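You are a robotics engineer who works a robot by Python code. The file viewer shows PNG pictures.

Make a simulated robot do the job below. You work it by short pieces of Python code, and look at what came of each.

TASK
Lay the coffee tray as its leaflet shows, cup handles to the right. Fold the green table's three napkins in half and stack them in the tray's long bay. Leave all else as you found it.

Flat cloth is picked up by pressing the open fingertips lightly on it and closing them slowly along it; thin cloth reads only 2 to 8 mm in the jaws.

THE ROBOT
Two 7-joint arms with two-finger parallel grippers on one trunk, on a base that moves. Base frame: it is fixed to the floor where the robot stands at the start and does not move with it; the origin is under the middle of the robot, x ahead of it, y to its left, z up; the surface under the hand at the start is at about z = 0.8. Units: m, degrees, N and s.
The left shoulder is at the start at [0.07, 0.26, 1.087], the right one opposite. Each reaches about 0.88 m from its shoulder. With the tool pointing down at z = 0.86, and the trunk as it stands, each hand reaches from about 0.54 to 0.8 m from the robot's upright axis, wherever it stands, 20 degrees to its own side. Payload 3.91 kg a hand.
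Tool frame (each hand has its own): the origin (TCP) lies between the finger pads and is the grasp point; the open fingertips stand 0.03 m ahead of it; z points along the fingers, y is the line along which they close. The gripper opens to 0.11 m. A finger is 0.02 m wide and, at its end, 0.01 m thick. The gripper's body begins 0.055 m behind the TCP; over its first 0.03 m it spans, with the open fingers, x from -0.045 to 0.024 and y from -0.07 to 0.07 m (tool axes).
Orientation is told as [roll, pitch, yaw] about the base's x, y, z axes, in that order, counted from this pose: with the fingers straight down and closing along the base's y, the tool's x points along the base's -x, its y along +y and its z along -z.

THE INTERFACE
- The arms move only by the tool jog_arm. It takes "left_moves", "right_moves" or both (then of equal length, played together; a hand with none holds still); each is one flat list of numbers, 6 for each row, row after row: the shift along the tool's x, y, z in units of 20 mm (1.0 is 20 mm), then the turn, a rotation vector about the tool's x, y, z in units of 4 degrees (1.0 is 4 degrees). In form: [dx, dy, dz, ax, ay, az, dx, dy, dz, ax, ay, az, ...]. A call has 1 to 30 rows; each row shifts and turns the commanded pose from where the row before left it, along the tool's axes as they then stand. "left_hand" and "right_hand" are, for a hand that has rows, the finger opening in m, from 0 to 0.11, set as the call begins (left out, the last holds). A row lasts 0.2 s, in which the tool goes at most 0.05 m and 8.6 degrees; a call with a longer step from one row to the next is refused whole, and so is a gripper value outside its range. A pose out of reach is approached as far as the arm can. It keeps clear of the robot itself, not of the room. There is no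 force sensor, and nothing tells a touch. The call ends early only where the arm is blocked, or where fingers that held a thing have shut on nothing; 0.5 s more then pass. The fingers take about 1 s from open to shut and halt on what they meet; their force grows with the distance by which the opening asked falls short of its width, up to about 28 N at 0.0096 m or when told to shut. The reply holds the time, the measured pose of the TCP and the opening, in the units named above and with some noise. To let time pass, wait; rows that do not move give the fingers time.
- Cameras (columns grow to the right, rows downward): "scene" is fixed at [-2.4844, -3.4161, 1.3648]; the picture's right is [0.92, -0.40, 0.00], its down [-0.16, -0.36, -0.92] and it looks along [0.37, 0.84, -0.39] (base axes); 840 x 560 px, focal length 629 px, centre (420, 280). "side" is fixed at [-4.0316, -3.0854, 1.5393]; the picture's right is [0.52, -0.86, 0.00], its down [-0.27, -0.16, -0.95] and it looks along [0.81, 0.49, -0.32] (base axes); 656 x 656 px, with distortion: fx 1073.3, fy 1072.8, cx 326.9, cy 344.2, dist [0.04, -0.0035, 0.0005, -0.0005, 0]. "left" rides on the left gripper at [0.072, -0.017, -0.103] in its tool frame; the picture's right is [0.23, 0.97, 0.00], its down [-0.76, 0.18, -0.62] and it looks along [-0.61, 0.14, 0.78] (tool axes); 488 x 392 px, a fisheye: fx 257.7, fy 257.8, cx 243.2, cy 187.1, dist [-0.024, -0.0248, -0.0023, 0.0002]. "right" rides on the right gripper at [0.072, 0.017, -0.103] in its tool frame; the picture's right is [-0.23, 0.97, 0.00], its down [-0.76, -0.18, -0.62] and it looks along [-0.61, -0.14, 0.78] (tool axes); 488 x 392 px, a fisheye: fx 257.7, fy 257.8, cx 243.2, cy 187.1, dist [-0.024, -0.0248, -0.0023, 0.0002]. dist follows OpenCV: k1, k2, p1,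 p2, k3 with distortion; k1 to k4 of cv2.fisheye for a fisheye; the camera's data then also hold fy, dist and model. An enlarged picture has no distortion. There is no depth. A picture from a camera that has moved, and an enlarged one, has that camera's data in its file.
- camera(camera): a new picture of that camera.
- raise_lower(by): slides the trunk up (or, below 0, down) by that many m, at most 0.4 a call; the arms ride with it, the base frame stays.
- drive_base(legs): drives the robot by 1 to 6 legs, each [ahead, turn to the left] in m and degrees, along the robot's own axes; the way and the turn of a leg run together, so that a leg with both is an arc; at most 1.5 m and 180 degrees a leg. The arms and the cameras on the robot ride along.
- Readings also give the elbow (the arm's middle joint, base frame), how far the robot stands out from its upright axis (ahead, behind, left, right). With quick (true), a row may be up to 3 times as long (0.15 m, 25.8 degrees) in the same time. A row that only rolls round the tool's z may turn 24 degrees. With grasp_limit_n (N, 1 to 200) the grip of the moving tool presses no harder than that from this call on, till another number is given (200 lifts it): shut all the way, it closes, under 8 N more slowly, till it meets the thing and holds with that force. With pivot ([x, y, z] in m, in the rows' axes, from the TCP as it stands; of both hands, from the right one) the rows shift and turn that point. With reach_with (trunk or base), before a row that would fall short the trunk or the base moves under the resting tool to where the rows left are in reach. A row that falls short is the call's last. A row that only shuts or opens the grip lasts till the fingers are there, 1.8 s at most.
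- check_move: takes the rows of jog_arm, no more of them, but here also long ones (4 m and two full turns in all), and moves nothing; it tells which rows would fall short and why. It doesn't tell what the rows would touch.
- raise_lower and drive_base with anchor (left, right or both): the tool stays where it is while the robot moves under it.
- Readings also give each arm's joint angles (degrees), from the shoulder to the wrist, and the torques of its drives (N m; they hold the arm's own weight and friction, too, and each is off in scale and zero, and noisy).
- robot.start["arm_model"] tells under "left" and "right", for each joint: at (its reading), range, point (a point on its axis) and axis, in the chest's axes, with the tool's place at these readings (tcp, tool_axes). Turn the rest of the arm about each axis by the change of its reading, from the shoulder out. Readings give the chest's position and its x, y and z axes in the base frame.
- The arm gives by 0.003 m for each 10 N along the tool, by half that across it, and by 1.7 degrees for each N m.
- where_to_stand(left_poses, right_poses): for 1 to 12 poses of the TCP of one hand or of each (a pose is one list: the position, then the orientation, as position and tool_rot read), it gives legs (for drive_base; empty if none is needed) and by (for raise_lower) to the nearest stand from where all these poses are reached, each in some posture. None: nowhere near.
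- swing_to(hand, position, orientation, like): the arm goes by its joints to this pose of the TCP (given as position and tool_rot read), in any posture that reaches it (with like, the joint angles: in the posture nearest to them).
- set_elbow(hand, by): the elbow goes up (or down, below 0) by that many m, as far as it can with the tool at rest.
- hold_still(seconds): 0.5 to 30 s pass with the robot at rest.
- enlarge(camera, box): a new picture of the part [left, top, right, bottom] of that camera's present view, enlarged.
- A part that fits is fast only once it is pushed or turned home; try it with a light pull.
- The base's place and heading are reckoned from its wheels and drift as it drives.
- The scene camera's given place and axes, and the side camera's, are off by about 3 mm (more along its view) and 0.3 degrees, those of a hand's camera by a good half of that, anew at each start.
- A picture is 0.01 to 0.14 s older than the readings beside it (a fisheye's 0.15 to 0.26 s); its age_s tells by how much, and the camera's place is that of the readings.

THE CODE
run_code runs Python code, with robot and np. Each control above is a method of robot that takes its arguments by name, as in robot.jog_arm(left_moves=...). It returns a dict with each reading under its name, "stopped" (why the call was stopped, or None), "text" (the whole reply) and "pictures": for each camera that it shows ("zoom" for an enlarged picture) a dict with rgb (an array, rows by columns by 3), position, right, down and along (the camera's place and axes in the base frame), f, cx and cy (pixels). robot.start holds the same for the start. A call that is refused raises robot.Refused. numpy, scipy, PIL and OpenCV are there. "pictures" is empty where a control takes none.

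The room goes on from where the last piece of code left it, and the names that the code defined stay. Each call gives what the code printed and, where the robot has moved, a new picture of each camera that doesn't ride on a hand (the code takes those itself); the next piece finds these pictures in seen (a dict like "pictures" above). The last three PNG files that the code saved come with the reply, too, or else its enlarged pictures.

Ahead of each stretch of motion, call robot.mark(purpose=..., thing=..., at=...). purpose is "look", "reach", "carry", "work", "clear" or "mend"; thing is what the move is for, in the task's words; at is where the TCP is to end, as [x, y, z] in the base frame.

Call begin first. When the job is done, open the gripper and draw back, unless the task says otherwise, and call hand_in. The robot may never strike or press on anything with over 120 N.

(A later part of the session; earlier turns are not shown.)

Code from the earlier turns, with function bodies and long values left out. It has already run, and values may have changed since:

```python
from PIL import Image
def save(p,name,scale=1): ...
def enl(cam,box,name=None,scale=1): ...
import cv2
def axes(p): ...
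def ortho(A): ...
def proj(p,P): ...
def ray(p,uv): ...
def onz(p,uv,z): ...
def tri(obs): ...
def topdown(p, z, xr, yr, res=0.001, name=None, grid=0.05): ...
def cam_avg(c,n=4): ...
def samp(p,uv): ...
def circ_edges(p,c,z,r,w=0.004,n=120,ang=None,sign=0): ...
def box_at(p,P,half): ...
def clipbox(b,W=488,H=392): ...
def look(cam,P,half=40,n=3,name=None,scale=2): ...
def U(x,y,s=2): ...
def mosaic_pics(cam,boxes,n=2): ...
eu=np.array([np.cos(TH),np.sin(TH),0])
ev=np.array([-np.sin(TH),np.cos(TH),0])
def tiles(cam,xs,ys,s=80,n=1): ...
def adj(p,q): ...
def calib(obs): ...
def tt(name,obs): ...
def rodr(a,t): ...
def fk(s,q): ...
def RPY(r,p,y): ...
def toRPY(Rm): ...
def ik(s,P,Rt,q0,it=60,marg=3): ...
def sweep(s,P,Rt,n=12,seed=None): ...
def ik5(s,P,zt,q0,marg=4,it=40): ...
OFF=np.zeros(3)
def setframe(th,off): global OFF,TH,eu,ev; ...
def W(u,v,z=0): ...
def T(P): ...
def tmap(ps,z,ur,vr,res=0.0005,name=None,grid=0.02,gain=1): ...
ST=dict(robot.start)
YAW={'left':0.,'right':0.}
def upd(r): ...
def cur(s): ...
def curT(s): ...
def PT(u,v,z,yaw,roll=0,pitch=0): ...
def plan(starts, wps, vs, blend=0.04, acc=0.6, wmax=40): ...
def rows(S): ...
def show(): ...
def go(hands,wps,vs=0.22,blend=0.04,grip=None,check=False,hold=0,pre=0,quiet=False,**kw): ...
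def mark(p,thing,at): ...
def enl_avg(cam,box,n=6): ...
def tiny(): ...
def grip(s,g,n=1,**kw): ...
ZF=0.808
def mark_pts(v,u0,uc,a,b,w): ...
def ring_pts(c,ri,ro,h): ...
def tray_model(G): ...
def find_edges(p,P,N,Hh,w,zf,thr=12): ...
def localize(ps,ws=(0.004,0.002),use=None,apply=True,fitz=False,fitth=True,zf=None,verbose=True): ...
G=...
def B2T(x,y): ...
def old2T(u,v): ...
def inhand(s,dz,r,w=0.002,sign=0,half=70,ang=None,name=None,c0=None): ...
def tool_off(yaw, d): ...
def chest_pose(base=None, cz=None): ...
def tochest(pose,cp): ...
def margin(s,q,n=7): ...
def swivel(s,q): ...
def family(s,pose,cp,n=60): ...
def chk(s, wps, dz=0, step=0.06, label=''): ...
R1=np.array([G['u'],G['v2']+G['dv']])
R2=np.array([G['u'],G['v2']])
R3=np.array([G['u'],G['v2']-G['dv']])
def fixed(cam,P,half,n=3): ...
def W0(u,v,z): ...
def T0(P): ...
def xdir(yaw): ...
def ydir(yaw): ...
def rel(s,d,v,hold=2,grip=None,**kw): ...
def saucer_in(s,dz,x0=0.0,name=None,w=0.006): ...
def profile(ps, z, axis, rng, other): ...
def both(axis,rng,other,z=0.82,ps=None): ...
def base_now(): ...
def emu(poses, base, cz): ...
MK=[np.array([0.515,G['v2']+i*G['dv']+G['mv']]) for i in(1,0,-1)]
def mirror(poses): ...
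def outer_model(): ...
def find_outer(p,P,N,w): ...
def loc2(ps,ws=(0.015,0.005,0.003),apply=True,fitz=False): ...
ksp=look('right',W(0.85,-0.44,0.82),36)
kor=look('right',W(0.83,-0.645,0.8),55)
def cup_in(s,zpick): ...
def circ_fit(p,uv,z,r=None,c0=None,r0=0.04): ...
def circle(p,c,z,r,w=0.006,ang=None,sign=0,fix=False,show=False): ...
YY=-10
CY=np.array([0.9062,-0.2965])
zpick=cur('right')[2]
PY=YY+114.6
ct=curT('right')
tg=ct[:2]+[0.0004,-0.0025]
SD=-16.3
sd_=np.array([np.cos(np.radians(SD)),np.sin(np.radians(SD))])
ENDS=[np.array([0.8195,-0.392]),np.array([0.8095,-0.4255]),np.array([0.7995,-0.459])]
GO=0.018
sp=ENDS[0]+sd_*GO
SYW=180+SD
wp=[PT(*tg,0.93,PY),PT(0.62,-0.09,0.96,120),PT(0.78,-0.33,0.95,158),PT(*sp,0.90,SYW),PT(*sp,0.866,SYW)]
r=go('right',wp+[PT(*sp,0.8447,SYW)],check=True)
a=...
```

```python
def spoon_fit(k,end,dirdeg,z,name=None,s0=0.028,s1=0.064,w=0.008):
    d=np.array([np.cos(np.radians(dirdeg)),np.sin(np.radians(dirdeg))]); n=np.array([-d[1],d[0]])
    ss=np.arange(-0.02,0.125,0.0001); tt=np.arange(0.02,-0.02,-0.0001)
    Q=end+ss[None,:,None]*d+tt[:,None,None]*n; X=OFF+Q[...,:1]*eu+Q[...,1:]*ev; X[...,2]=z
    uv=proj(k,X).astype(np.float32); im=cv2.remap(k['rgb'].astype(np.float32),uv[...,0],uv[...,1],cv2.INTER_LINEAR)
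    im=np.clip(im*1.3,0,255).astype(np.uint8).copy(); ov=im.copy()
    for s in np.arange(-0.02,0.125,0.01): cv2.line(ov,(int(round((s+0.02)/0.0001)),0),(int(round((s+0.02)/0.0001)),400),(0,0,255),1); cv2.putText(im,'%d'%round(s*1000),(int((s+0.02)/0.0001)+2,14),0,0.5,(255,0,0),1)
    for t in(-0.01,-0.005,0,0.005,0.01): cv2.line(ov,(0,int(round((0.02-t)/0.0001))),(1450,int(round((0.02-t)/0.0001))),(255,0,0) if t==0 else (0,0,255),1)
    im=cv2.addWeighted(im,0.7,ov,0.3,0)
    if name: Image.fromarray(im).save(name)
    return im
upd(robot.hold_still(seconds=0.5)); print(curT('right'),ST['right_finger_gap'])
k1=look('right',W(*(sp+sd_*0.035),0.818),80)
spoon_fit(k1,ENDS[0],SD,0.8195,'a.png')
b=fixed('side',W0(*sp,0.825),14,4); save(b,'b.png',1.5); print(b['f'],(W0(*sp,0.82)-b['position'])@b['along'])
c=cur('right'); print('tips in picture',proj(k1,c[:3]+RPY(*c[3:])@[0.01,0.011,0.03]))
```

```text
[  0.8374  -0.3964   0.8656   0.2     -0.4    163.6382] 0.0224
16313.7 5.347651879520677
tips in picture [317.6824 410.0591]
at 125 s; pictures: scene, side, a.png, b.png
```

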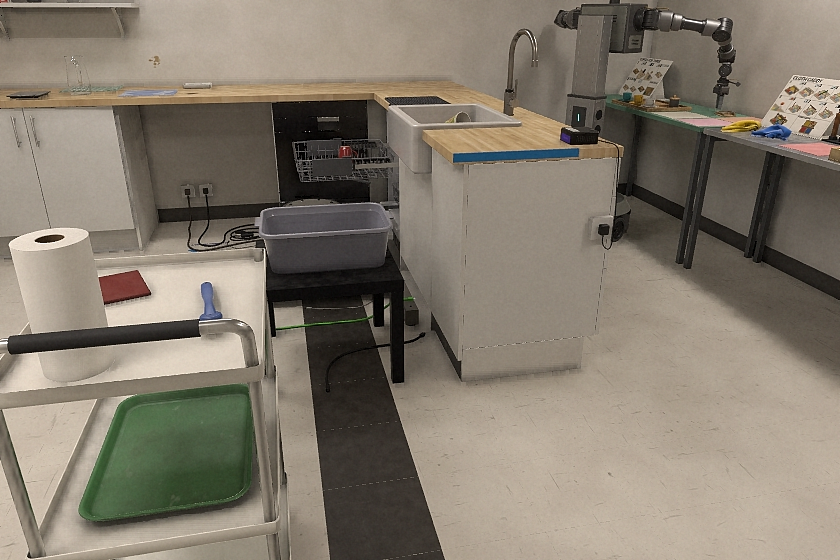

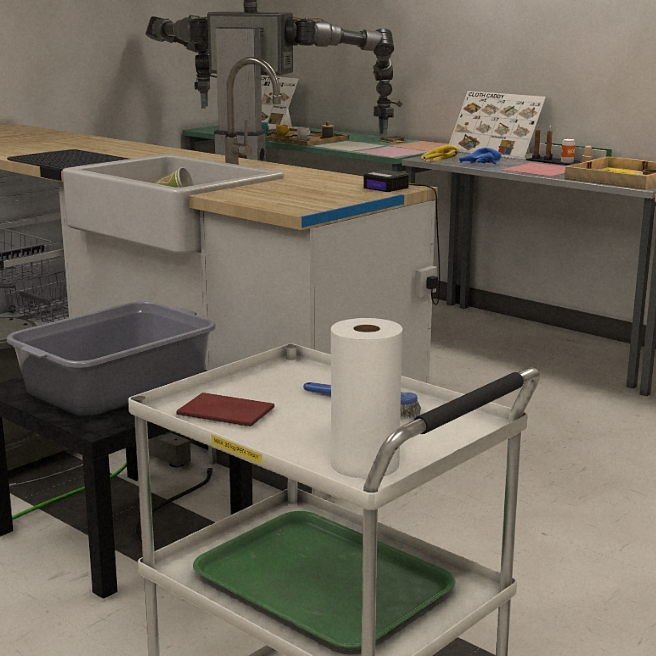

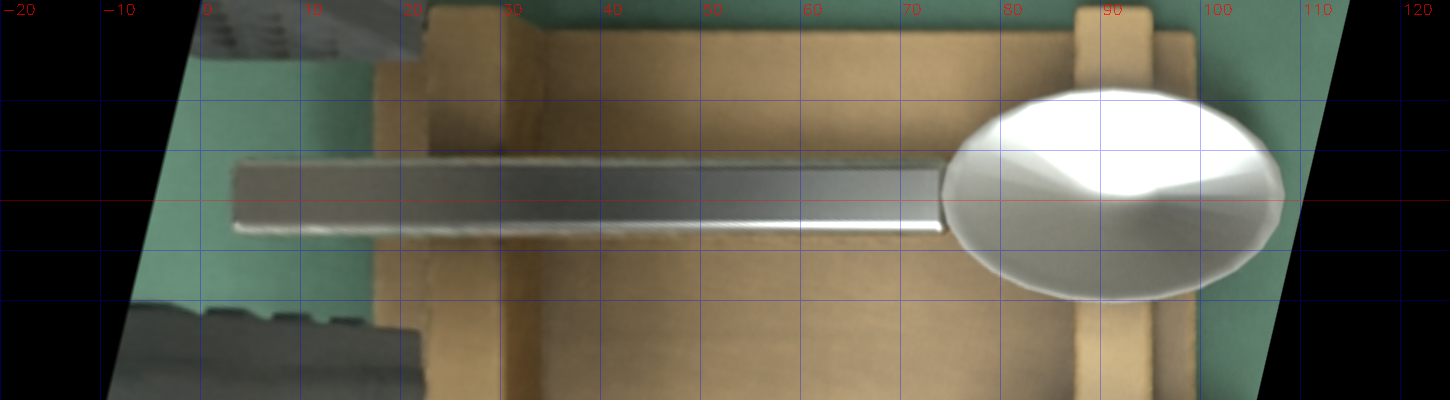

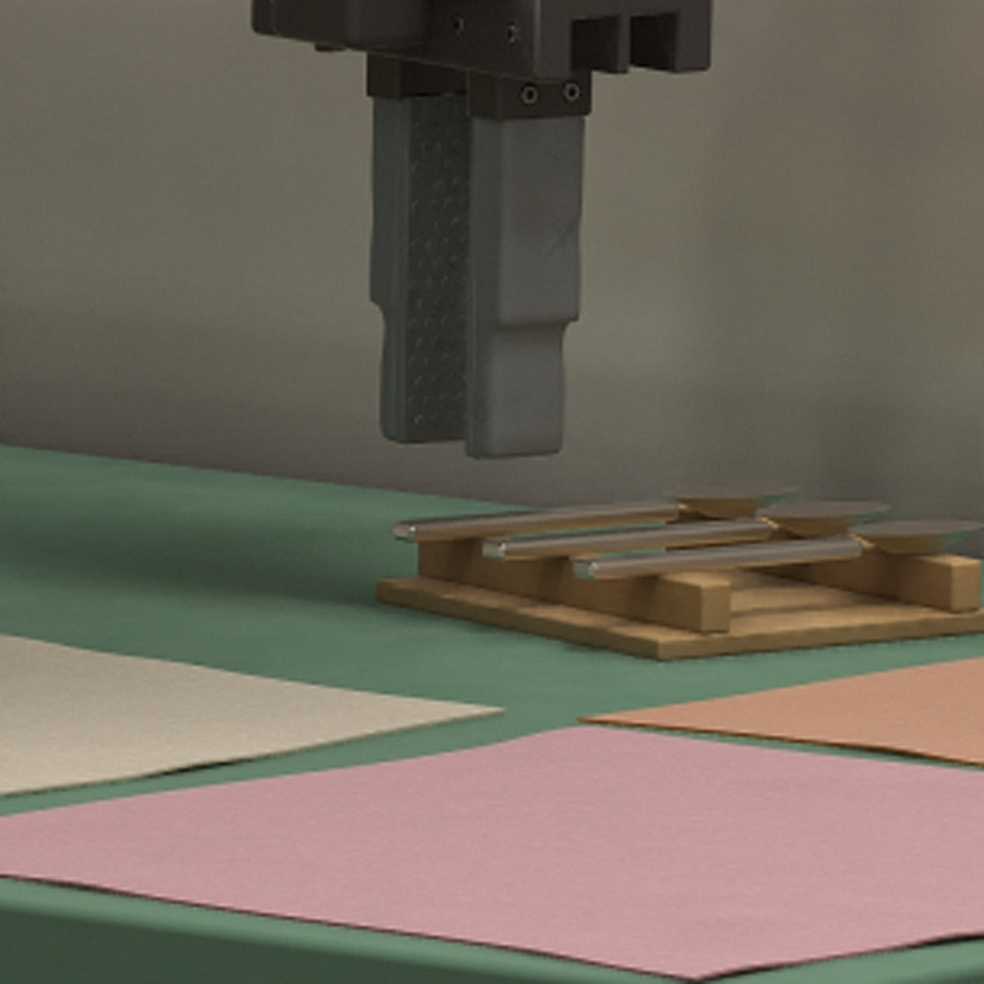

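```python
nd_=np.array([-sd_[1],sd_[0]]); SOFF=nd_*0.0016+sd_*0.001
sp=ENDS[0]+sd_*GO+SOFF; ZS=0.8463
go('right',[PT(*sp,0.856,SYW),PT(*sp,ZS,SYW)],vs=[0.05,0.025],blend=0.004,hold=1,quiet=True); print(curT('right'))
b=fixed('side',W0(*sp,0.825),14,3)
grip('right',0.0,grasp_limit_n=15)
mark('carry','spoon',W(0.4995,MK[0][1],0.840))
go('right',[PT(*sp,0.875,SYW)],vs=0.08,hold=1,quiet=True); print(curT('right'),ST['right_finger_gap'])
b2=fixed('side',W0(*sp,0.835),14,3)
Image.fromarray(np.hstack([b['rgb'][150:500,100:],b2['rgb'][150:500,100:]]).astype(np.uint8)).save('b.png')
def spoon_in(name):
    c=cur('right'); ct=curT('right'); k=look('right',c[:3]+RPY(*c[3:])@[0.035,0,0.027],85)
    spoon_fit(k,ct[:2],ct[5]-180,c[2]-0.0265,name); return k
spoon_in('a.png');
```

```text
[  0.8382  -0.3963   0.8466   0.2      0.1    163.6382]
gap [0.007] t 126.8 None
[  0.8388  -0.3952   0.8754   0.2      0.1    163.6382] 0.007
at 128 s; pictures: scene, side, b.png, a.png
```

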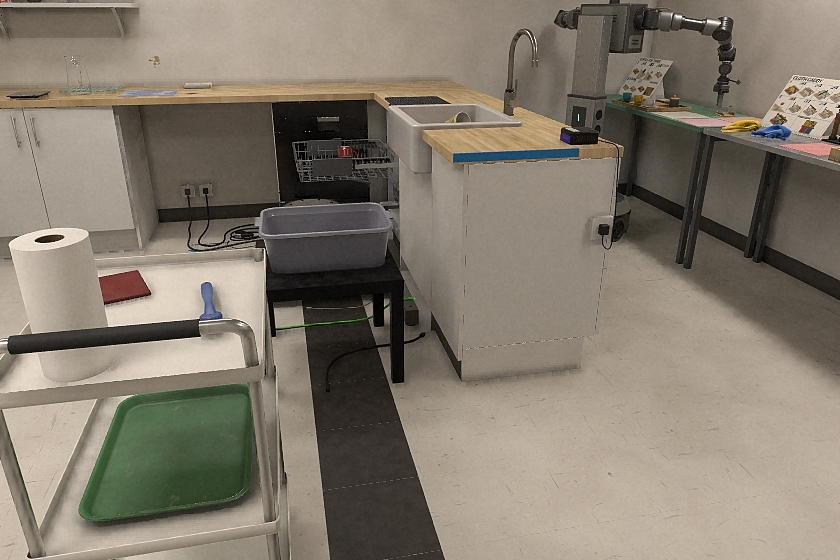

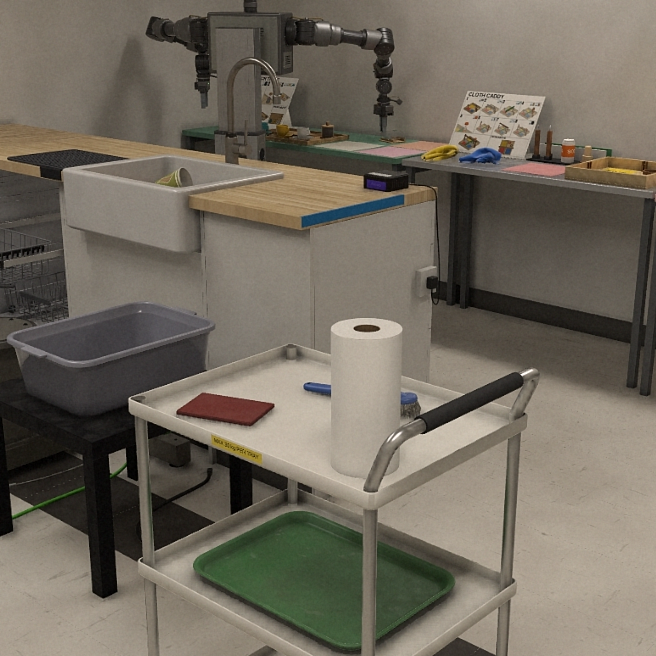

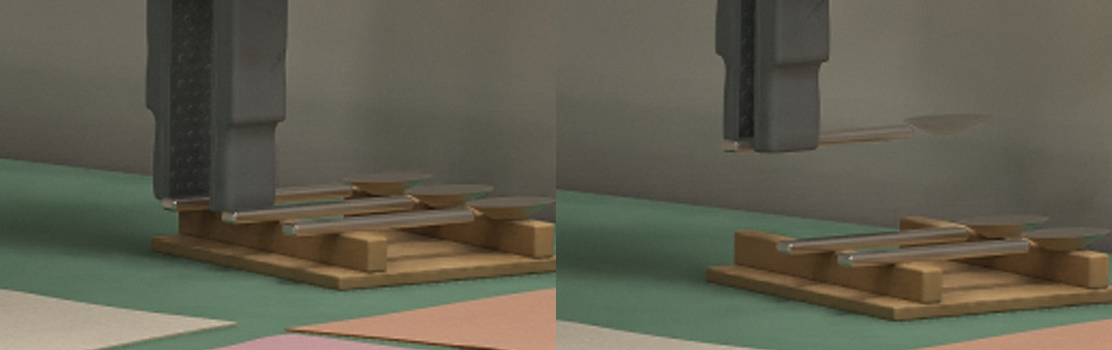

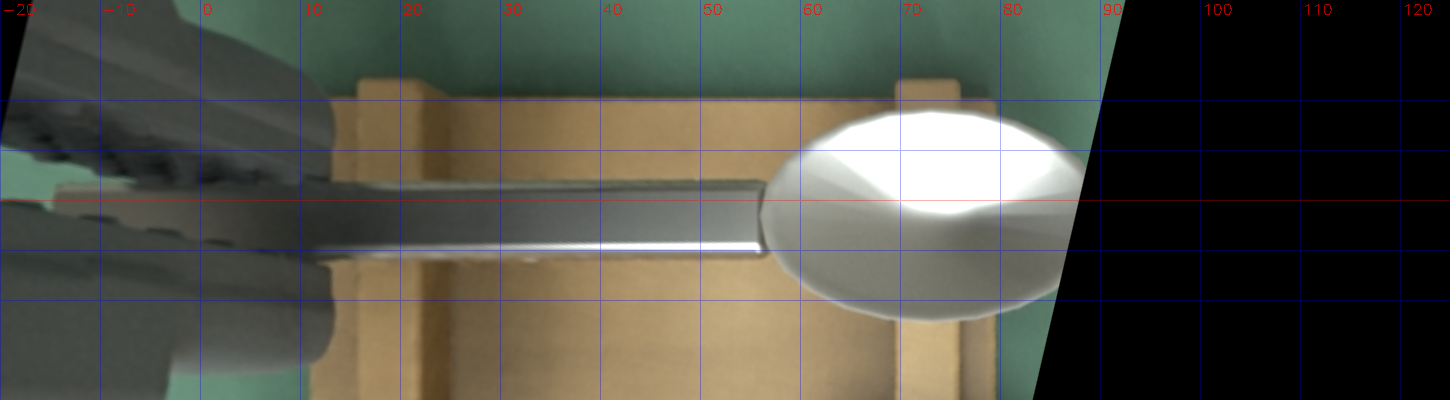

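```python
def mk_t(i): return np.array([G['uc']-0.073,MK[i][1]+0.0016])
tg=mk_t(0)+[0.002,-0.002]
wp=[PT(*sp,0.93,SYW),PT(0.74,-0.26,0.96,168),PT(tg[0]+0.02,tg[1]-0.04,0.955,179),PT(*tg,0.93,180),PT(*tg,0.895,180)]
r=go('right',wp+[PT(*tg,0.84,180)],check=True)
if 'every row' in r['text']:
    go('right',wp,vs=[0.15,0.24,0.24,0.15,0.1],blend=[0.04,0.08,0.03,0.015,0],hold=2)
    vv=[look('right',W(0.535,MK[0][1],ZF),80),look('right',W(0.56,MK[0][1],ZF),60)]
    spoon_fit(vv[0],np.array([G['u0'],MK[0][1]]),0,0.8095,'a.png')
    for R_ in (R1,R2):
        k=look('right',W(*R_,0.826),75); q,_=circle(k,W(*R_)[:2],0.826,0.055,w=0.006); print(T(q[:2]),R_)
    p=cam_avg('right',1); save(p,'b.png',1.5)
```

```text
19 rows: every row is in reach
left T [   0.331     0.3554    0.9798   -0.1       0.2    -229.1618] gap 0.08 q [93.1, 61.5, -118.0, 136.5, -70.7, -17.1, -92.5]
right T [  0.4984   0.0853   0.894    0.1      0.1    180.2382] gap 0.007 q [80.8, -12.2, -116.3, 94.2, -66.4, -10.7, 41.2]
t 131.8 base [0.1585, -0.142, 13.9] chest z 1.3294 stopped None
circle z=0.8260 c=(0.5582, 0.0580) D=0.1092 med 0.00011 inl 0.74
[0.5386 0.1564] [0.5356 0.1596]
circle z=0.8260 c=(0.5311, -0.0841) D=0.1099 med 0.00011 inl 0.78
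[0.5402 0.0117] [0.5356 0.0152]
at 132 s; pictures: scene, side, a.png, b.png
```

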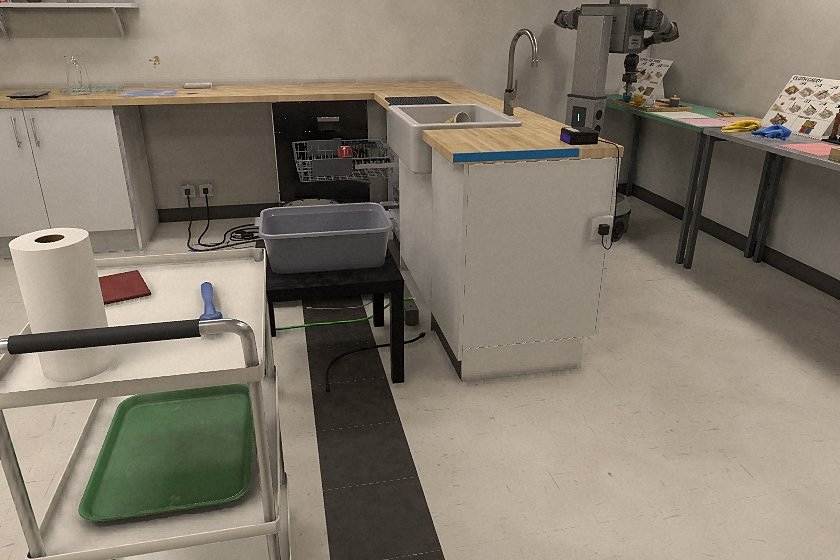

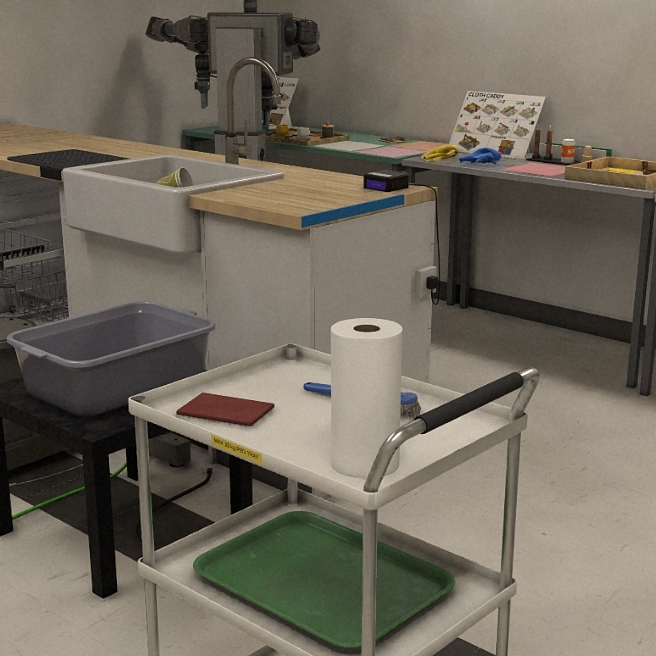

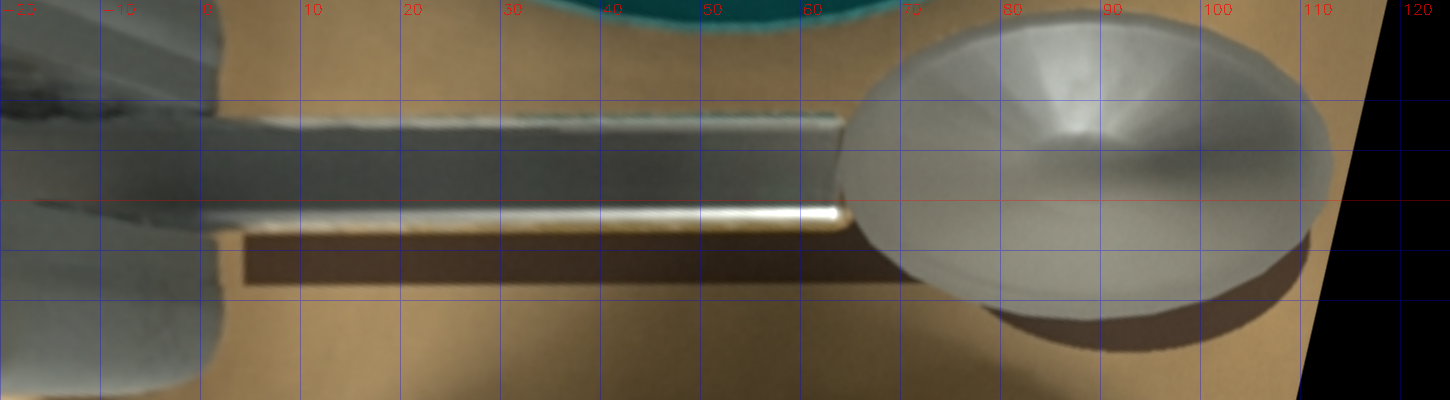

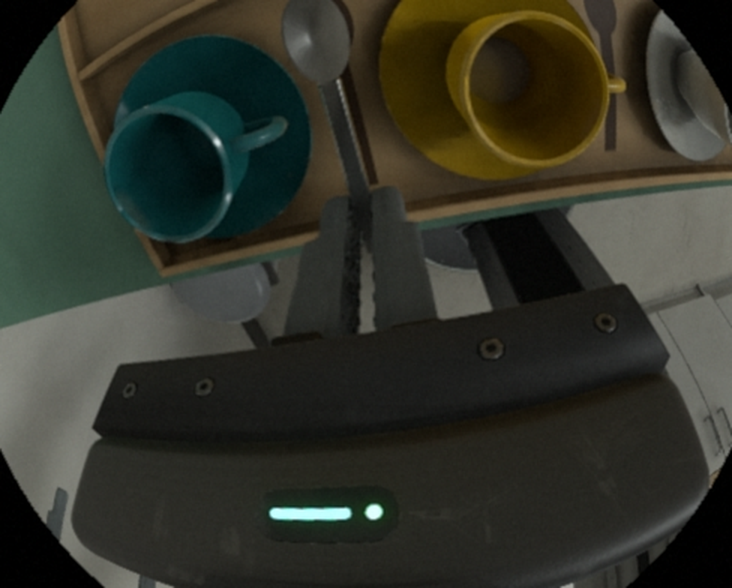

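```python
MOFF=np.array([0.0042,-0.0038]); tg=mk_t(0)+MOFF
go('right',[PT(*tg,0.875,180),PT(*tg,0.85,180),PT(*tg,0.8403,180)],vs=[0.08,0.08,0.025],blend=0.004,hold=1,quiet=True); print(curT('right'),ST['right_joint torques'])
k=look('right',W(0.545,MK[0][1],ZF),95); i1=spoon_fit(k,np.array([G['u0'],MK[0][1]])+MOFF,0,0.812)
mark('clear','spoon',W(*tg,0.93))
grip('right',0.014)
sp=ENDS[1]+sd_*GO+SOFF
go('right',[PT(*tg,0.86,180),PT(*tg,0.905,180)],vs=[0.06,0.15],blend=0.005,hold=1,quiet=True); print(curT('right'))
k=look('right',W(0.545,MK[0][1],ZF),70); i2=spoon_fit(k,np.array([G['u0'],MK[0][1]])+MOFF,0,0.812)
Image.fromarray(np.vstack([i1,i2])).save('a.png')
```

```text
[  0.5028   0.0861   0.8403   0.1      0.     180.1382] [17.1, -3.52, 6.37, 2.5, -0.09, -0.18, 0.0]
gap [0.0141] t 133.9 None
[  0.5029   0.0849   0.9056   0.       0.1    179.7382]
at 135 s; pictures: scene, side, a.png
```

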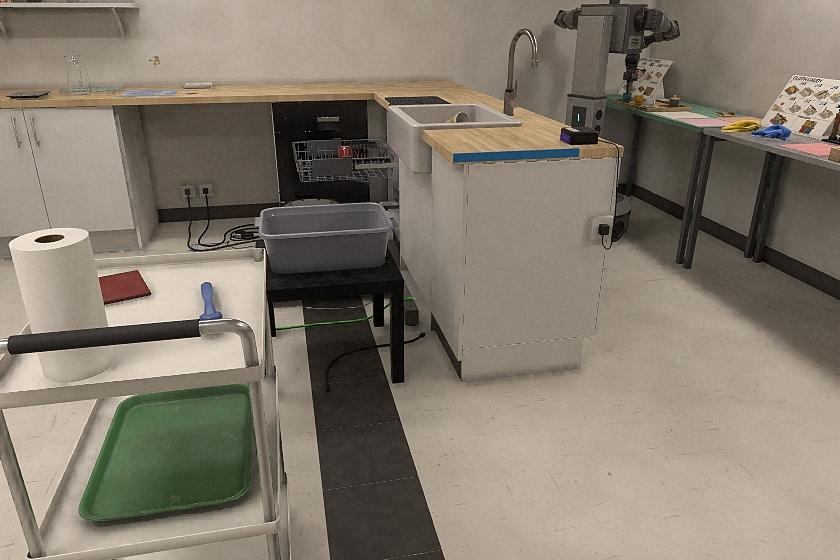

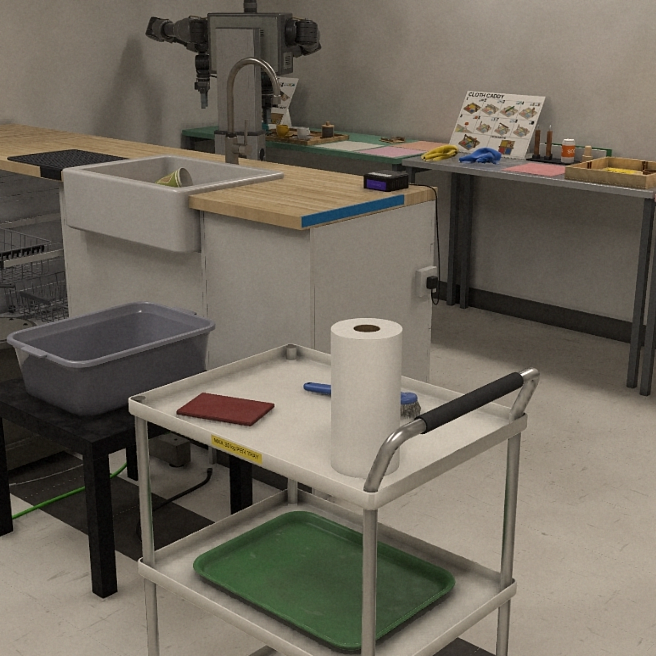

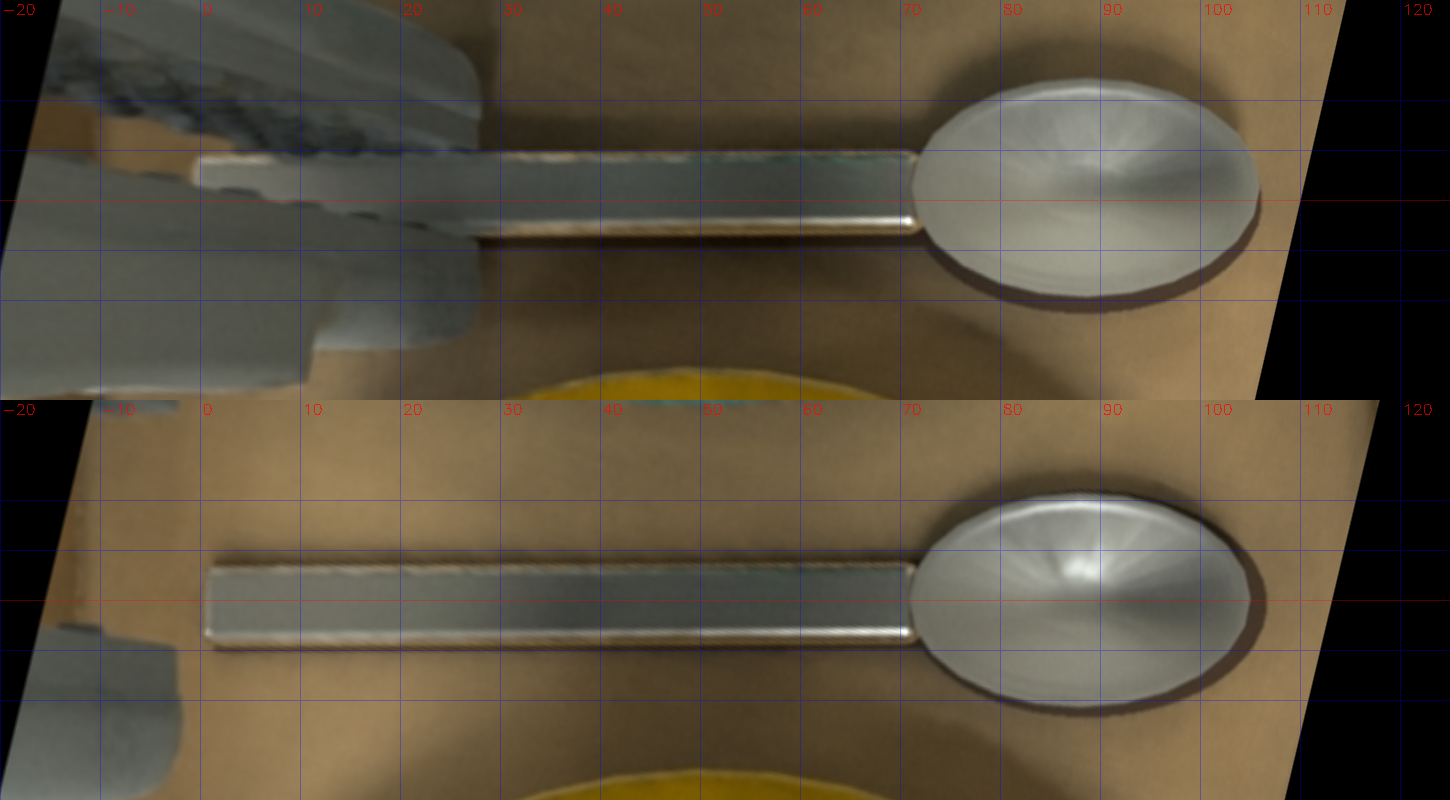

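```python
def fetch_spoon(i):
    ct=curT('right'); sp=ENDS[i]+sd_*GO+SOFF
    wp=[PT(ct[0],ct[1],0.945,180),PT(0.74,-0.30,0.955,168),PT(*sp,0.90,SYW),PT(*sp,0.862,SYW)]
    r=go('right',wp+[PT(*sp,ZS,SYW)],check=True)
    if 'every row' not in r['text']: return None
    mark('reach','spoon',W(*sp,ZS))
    go('right',wp,vs=[0.15,0.24,0.22,0.08],blend=[0.03,0.08,0.025,0],grip=0.022,hold=1,quiet=True); print(curT('right'))
    k=look('right',W(*(sp+sd_*0.035),0.818),80); i1=spoon_fit(k,ENDS[i],SD,0.8195)
    go('right',[PT(*sp,ZS,SYW)],vs=0.03,hold=1,quiet=True); print(curT('right'))
    grip('right',0.0,grasp_limit_n=15)
    if not 0.005<ST['right_finger_gap']<0.009: return i1
    tg=mk_t(i)+MOFF
    wp=[PT(*sp,0.875,SYW),PT(*sp,0.93,SYW),PT((sp[0]+tg[0])/2+0.04,(sp[1]+tg[1])/2-0.03,0.96,170),PT(*tg,0.94,180),PT(*tg,0.895,180)]
    r=go('right',wp+[PT(*tg,0.84,180)],check=True)
    if 'every row' not in r['text']: return i1
    mark('carry','spoon',W(*tg,0.840))
    go('right',wp,vs=[0.08,0.18,0.24,0.22,0.1],blend=[0.005,0.035,0.08,0.025,0],hold=2)
    k=look('right',W(0.54,MK[i][1],ZF),80); i2=spoon_fit(k,np.array([G['u0'],MK[i][1]])+MOFF,0,0.8095)
    i3=spoon_fit(k,curT('right')[:2],curT('right')[5]-180,cur('right')[2]-0.0265)
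    return np.vstack([i1[60:340],i2[60:],i3[60:340]])
im=fetch_spoon(1); Image.fromarray(im).save('a.png')
```

```text
18 rows: every row is in reach
[  0.8292  -0.4296   0.86    -0.4      0.     163.8382]
[  0.8279  -0.4283   0.8462   0.1      0.1    163.8382]
gap [0.007] t 141.8 None
18 rows: every row is in reach
left T [   0.3309    0.3555    0.9798   -0.1       0.2    -229.1618] gap 0.08 q [92.6, 61.5, -117.7, 136.4, -70.8, -17.2, -92.6]
right T [  0.5039  -0.0577   0.8948   0.3     -0.2    180.0382] gap 0.007 q [80.2, 3.5, -121.0, 121.3, -67.2, -24.0, 50.6]
t 145.7 base [0.1585, -0.142, 13.9] chest z 1.3303 stopped None
at 146 s; pictures: scene, side, a.png
```

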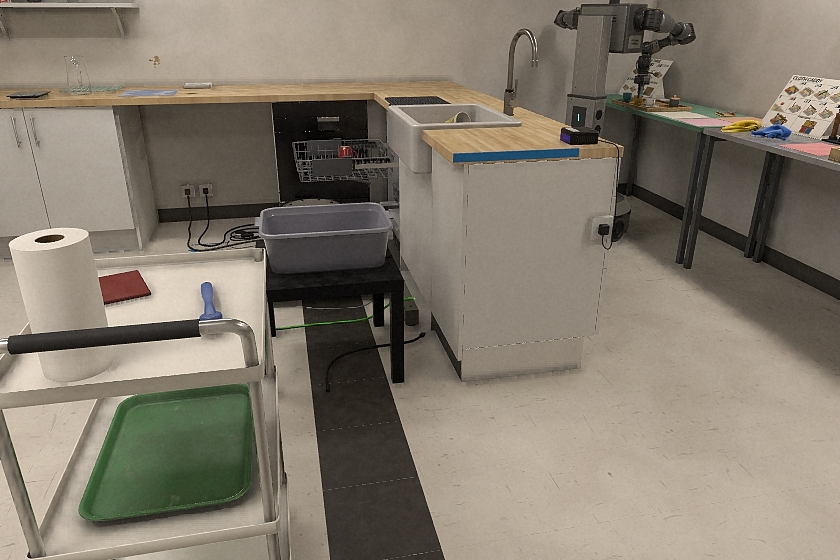

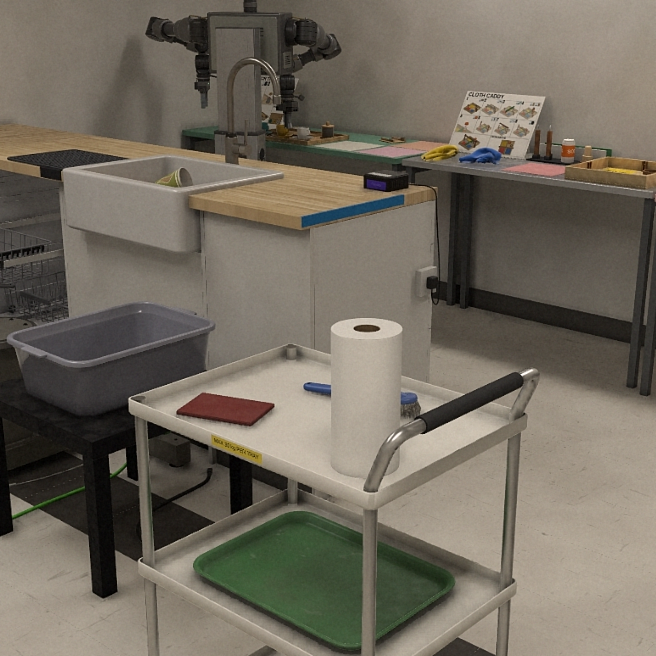

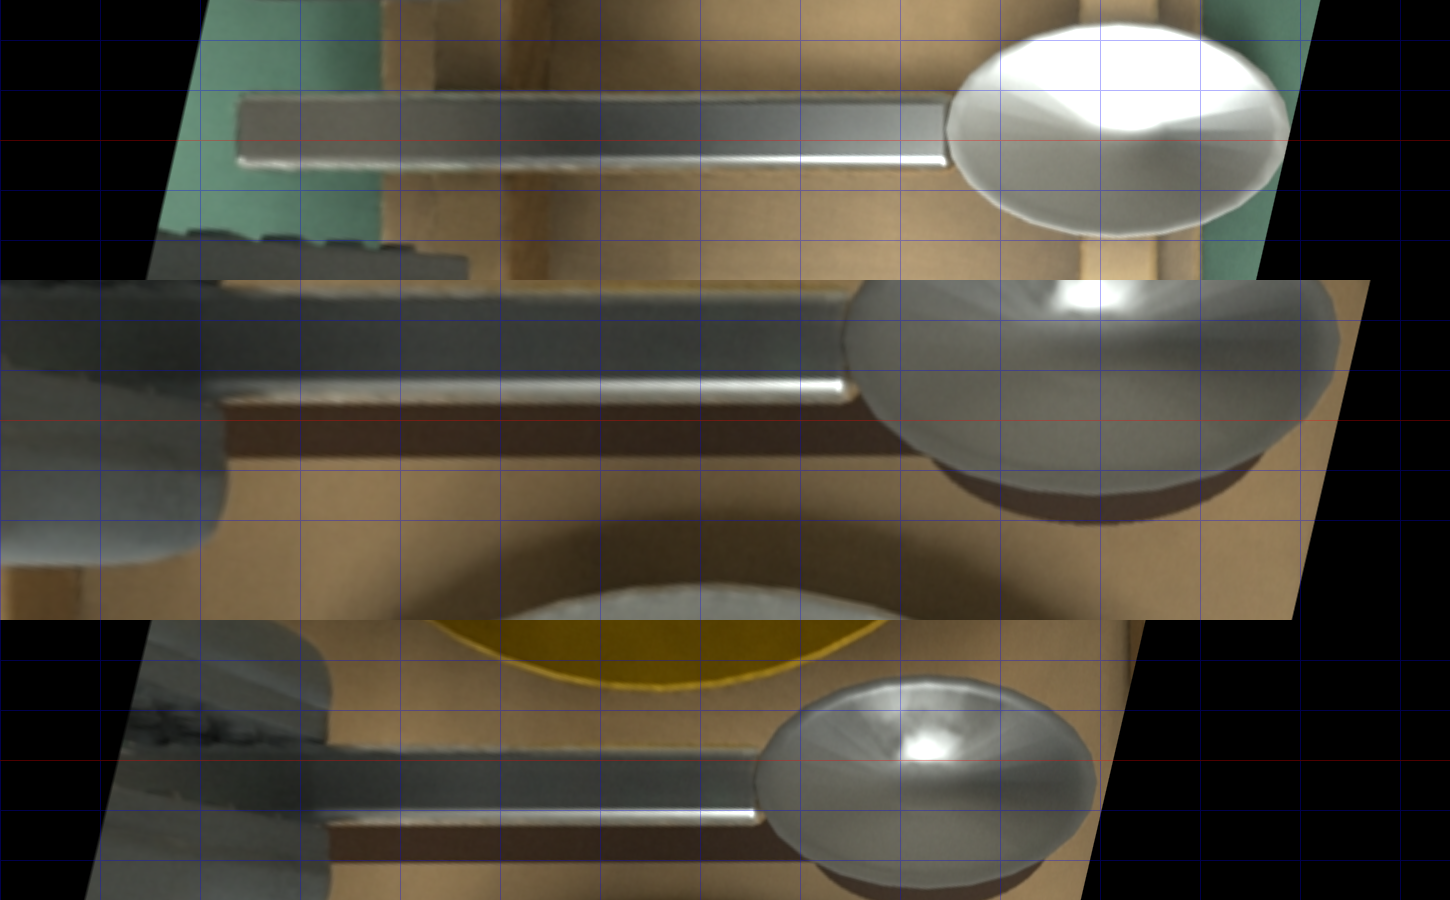

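```python
def lay_spoon(i,dd):
    tg=mk_t(i)+MOFF+dd
    go('right',[PT(*tg,0.875,180),PT(*tg,0.85,180),PT(*tg,0.8403,180)],vs=[0.08,0.08,0.025],blend=0.004,hold=1,quiet=True); print(curT('right'))
    mark('clear','spoon',W(*tg,0.905))
    grip('right',0.0135)
    go('right',[PT(*tg,0.86,180),PT(*tg,0.905,180)],vs=[0.06,0.15],blend=0.005,quiet=True)
    k=look('right',W(0.545,MK[i][1],ZF),70,n=2); return spoon_fit(k,np.array([G['u0'],MK[i][1]])+MOFF,0,0.812)
i0=lay_spoon(1,np.array([0.0014,0.0011]))
im=fetch_spoon(2); Image.fromarray(np.vstack([i0[60:340],im])).resize((1015,826)).save('a.png')
```

```text
[  0.5042  -0.0585   0.8399  -0.2     -0.1    180.0382]
gap [0.0131] t 148.0 None
16 rows: every row is in reach
[  0.8162  -0.4647   0.8648   0.3      0.3    163.4382]
[  0.8181  -0.4625   0.8466  -0.1      0.     163.7382]
gap [0.007] t 156.0 None
16 rows: right hand would fall short: row 12 (row 12: joint 3, 4 at its end (1 is at the shoulder); short by 0.041 m and 2.0 degrees; another posture of the arm reaches the last pose; with reach_with the robot looks for a place from which the rows are in reach)
at 156 s; pictures: scene, side, a.png
```

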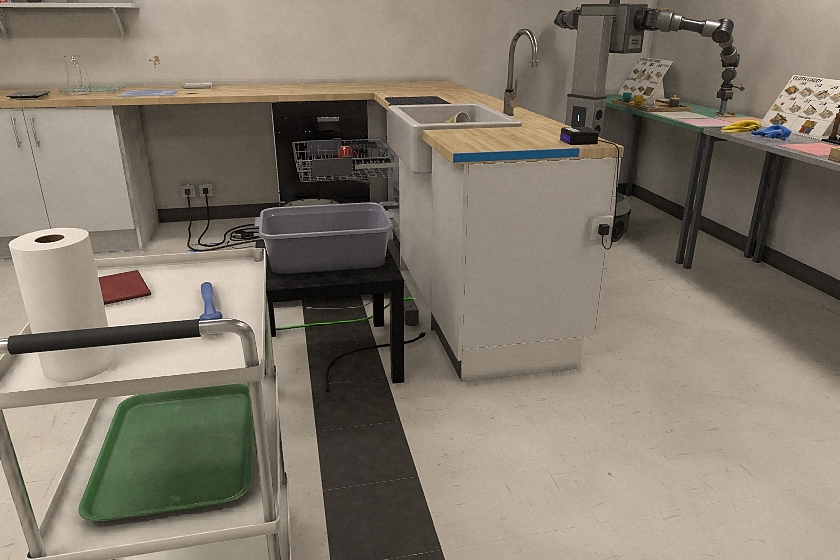

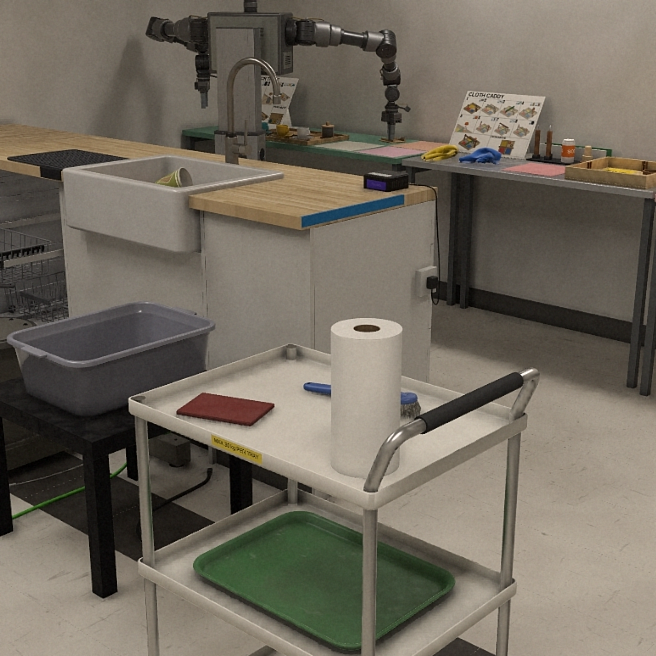

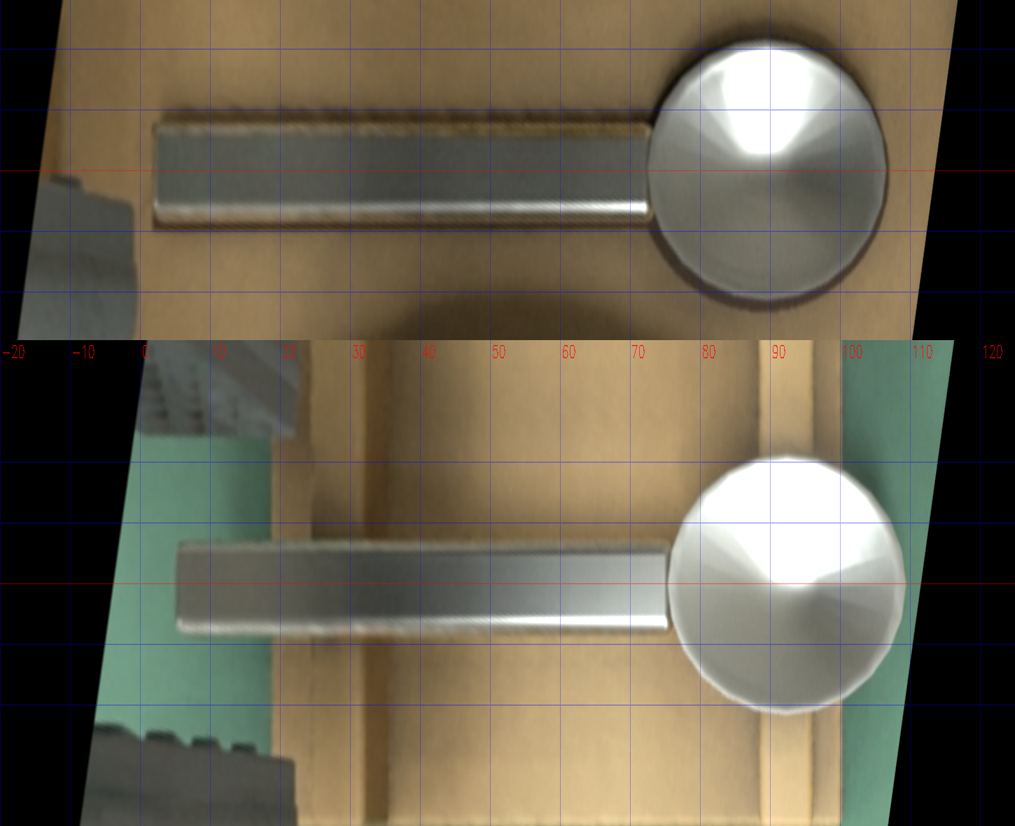

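```python
i=2; sp=curT('right')[:2]; tg=mk_t(2)+MOFF+[0.001,0.0005]
wp=[PT(*sp,0.885,SYW),PT(0.60,-0.30,0.89,174),PT(tg[0],tg[1]-0.004,0.885,180),PT(*tg,0.872,180)]
r=go('right',wp+[PT(*tg,0.84,180)],check=True)
if 'every row' in r['text']:
    mark('carry','spoon',W(*tg,0.840))
    go('right',wp,vs=[0.09,0.22,0.16,0.06],blend=[0.02,0.06,0.008,0],hold=2)
    k=look('right',W(0.54,MK[i][1],ZF),85); i2=spoon_fit(k,np.array([G['u0'],MK[i][1]])+MOFF,0,0.8095)
    i3=spoon_fit(k,curT('right')[:2],curT('right')[5]-180,cur('right')[2]-0.0265)
    Image.fromarray(np.vstack([i2,i3[60:340]])).save('a.png')
```

```text
13 rows: every row is in reach
left T [   0.331     0.3556    0.9797   -0.1       0.2    -229.1618] gap 0.08 q [92.7, 61.5, -117.7, 136.5, -70.9, -17.2, -92.6]
right T [  0.503   -0.2025   0.872   -0.1     -0.1    179.9382] gap 0.007 q [71.2, 23.8, -126.0, 135.8, -69.8, -42.8, 44.7]
t 159.5 base [0.1585, -0.142, 13.9] chest z 1.33 stopped None
at 160 s; pictures: scene, side, a.png
```

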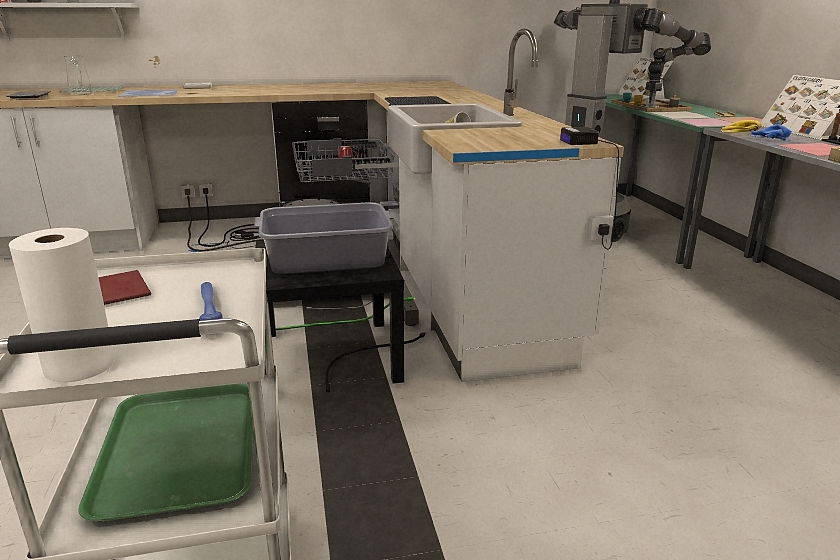

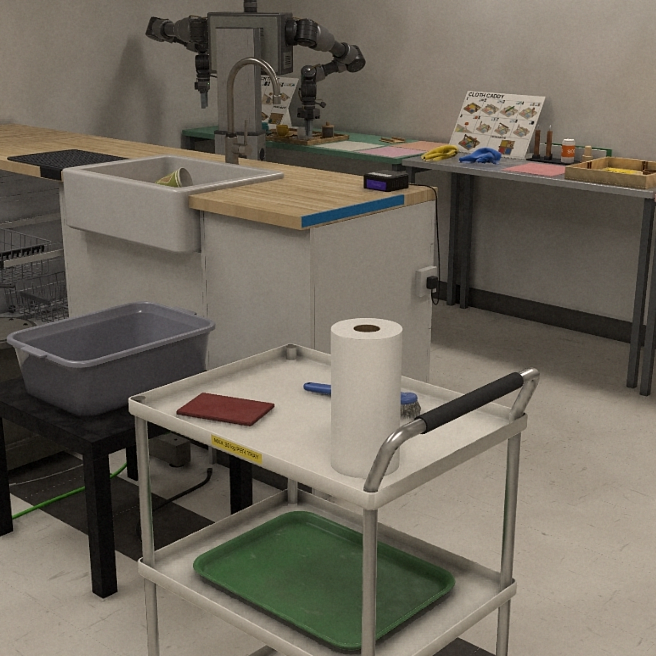

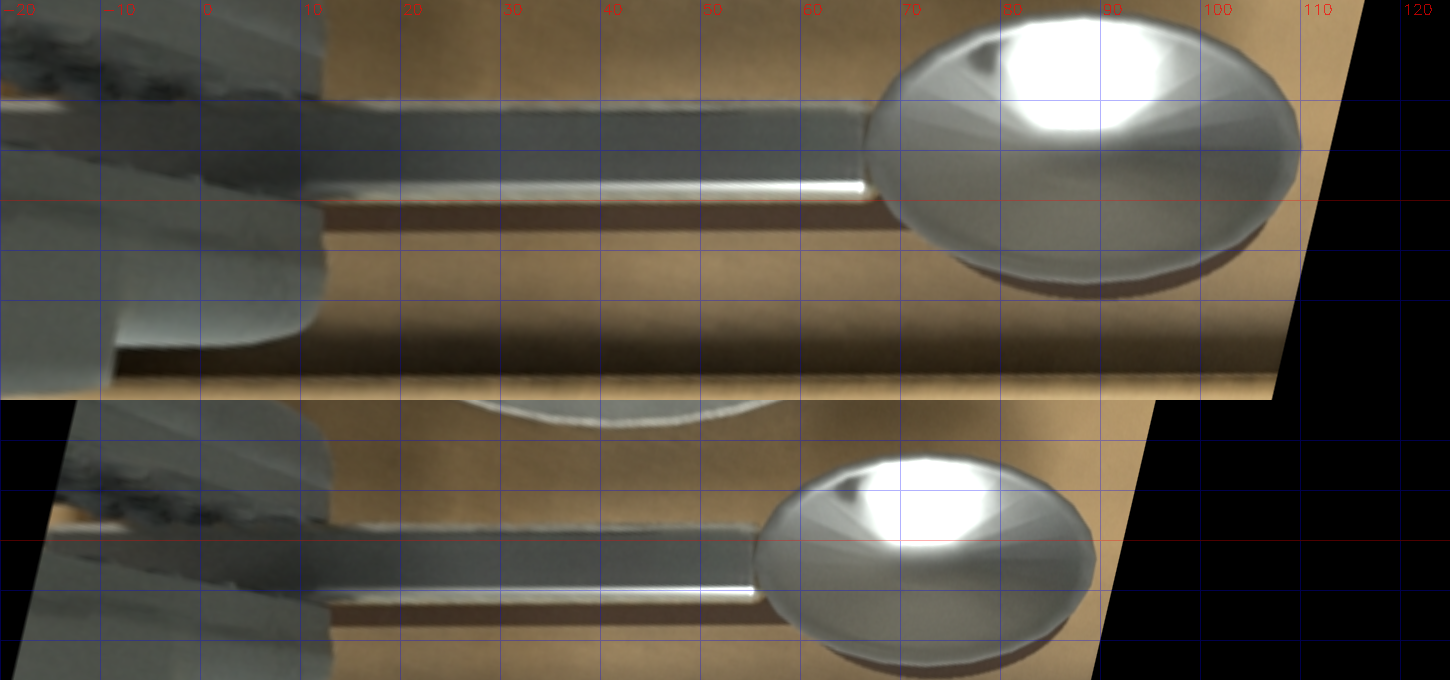

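```python
tg=mk_t(2)+MOFF+[0.0018,0.0020]
go('right',[PT(*tg,0.85,180),PT(*tg,0.8403,180)],vs=[0.06,0.025],blend=0.004,hold=1,quiet=True); print(curT('right'))
mark('clear','spoon',W(*tg,0.89))
grip('right',0.0125)
go('right',[PT(*tg,0.86,180),PT(*tg,0.89,180)],vs=[0.06,0.12],blend=0.005,hold=1,quiet=True); show()
k=look('right',W(0.545,MK[2][1],ZF),70,n=2); i1=spoon_fit(k,np.array([G['u0'],MK[2][1]])+MOFF,0,0.812,'a.png')
tmap([kor],0.803,(0.69,0.99),(-0.80,-0.49),res=0.0005,name='b.png');
```

```text
[  0.5053  -0.2017   0.8403  -0.1     -0.1    180.0382]
gap [0.0131] t 161.6 None
left T [   0.3312    0.3551    0.9799   -0.1       0.2    -229.1618] gap 0.08 q [92.7, 61.5, -117.7, 136.5, -70.9, -17.2, -92.6]
right T [  0.5046  -0.2019   0.8902   0.3      0.     179.9382] gap 0.0131 q [73.7, 22.3, -125.5, 138.9, -72.8, -40.8, 50.3]
t 162.9 base [0.1585, -0.142, 13.9] chest z 1.33 stopped None
at 163 s; pictures: scene, side, a.png, b.png
```

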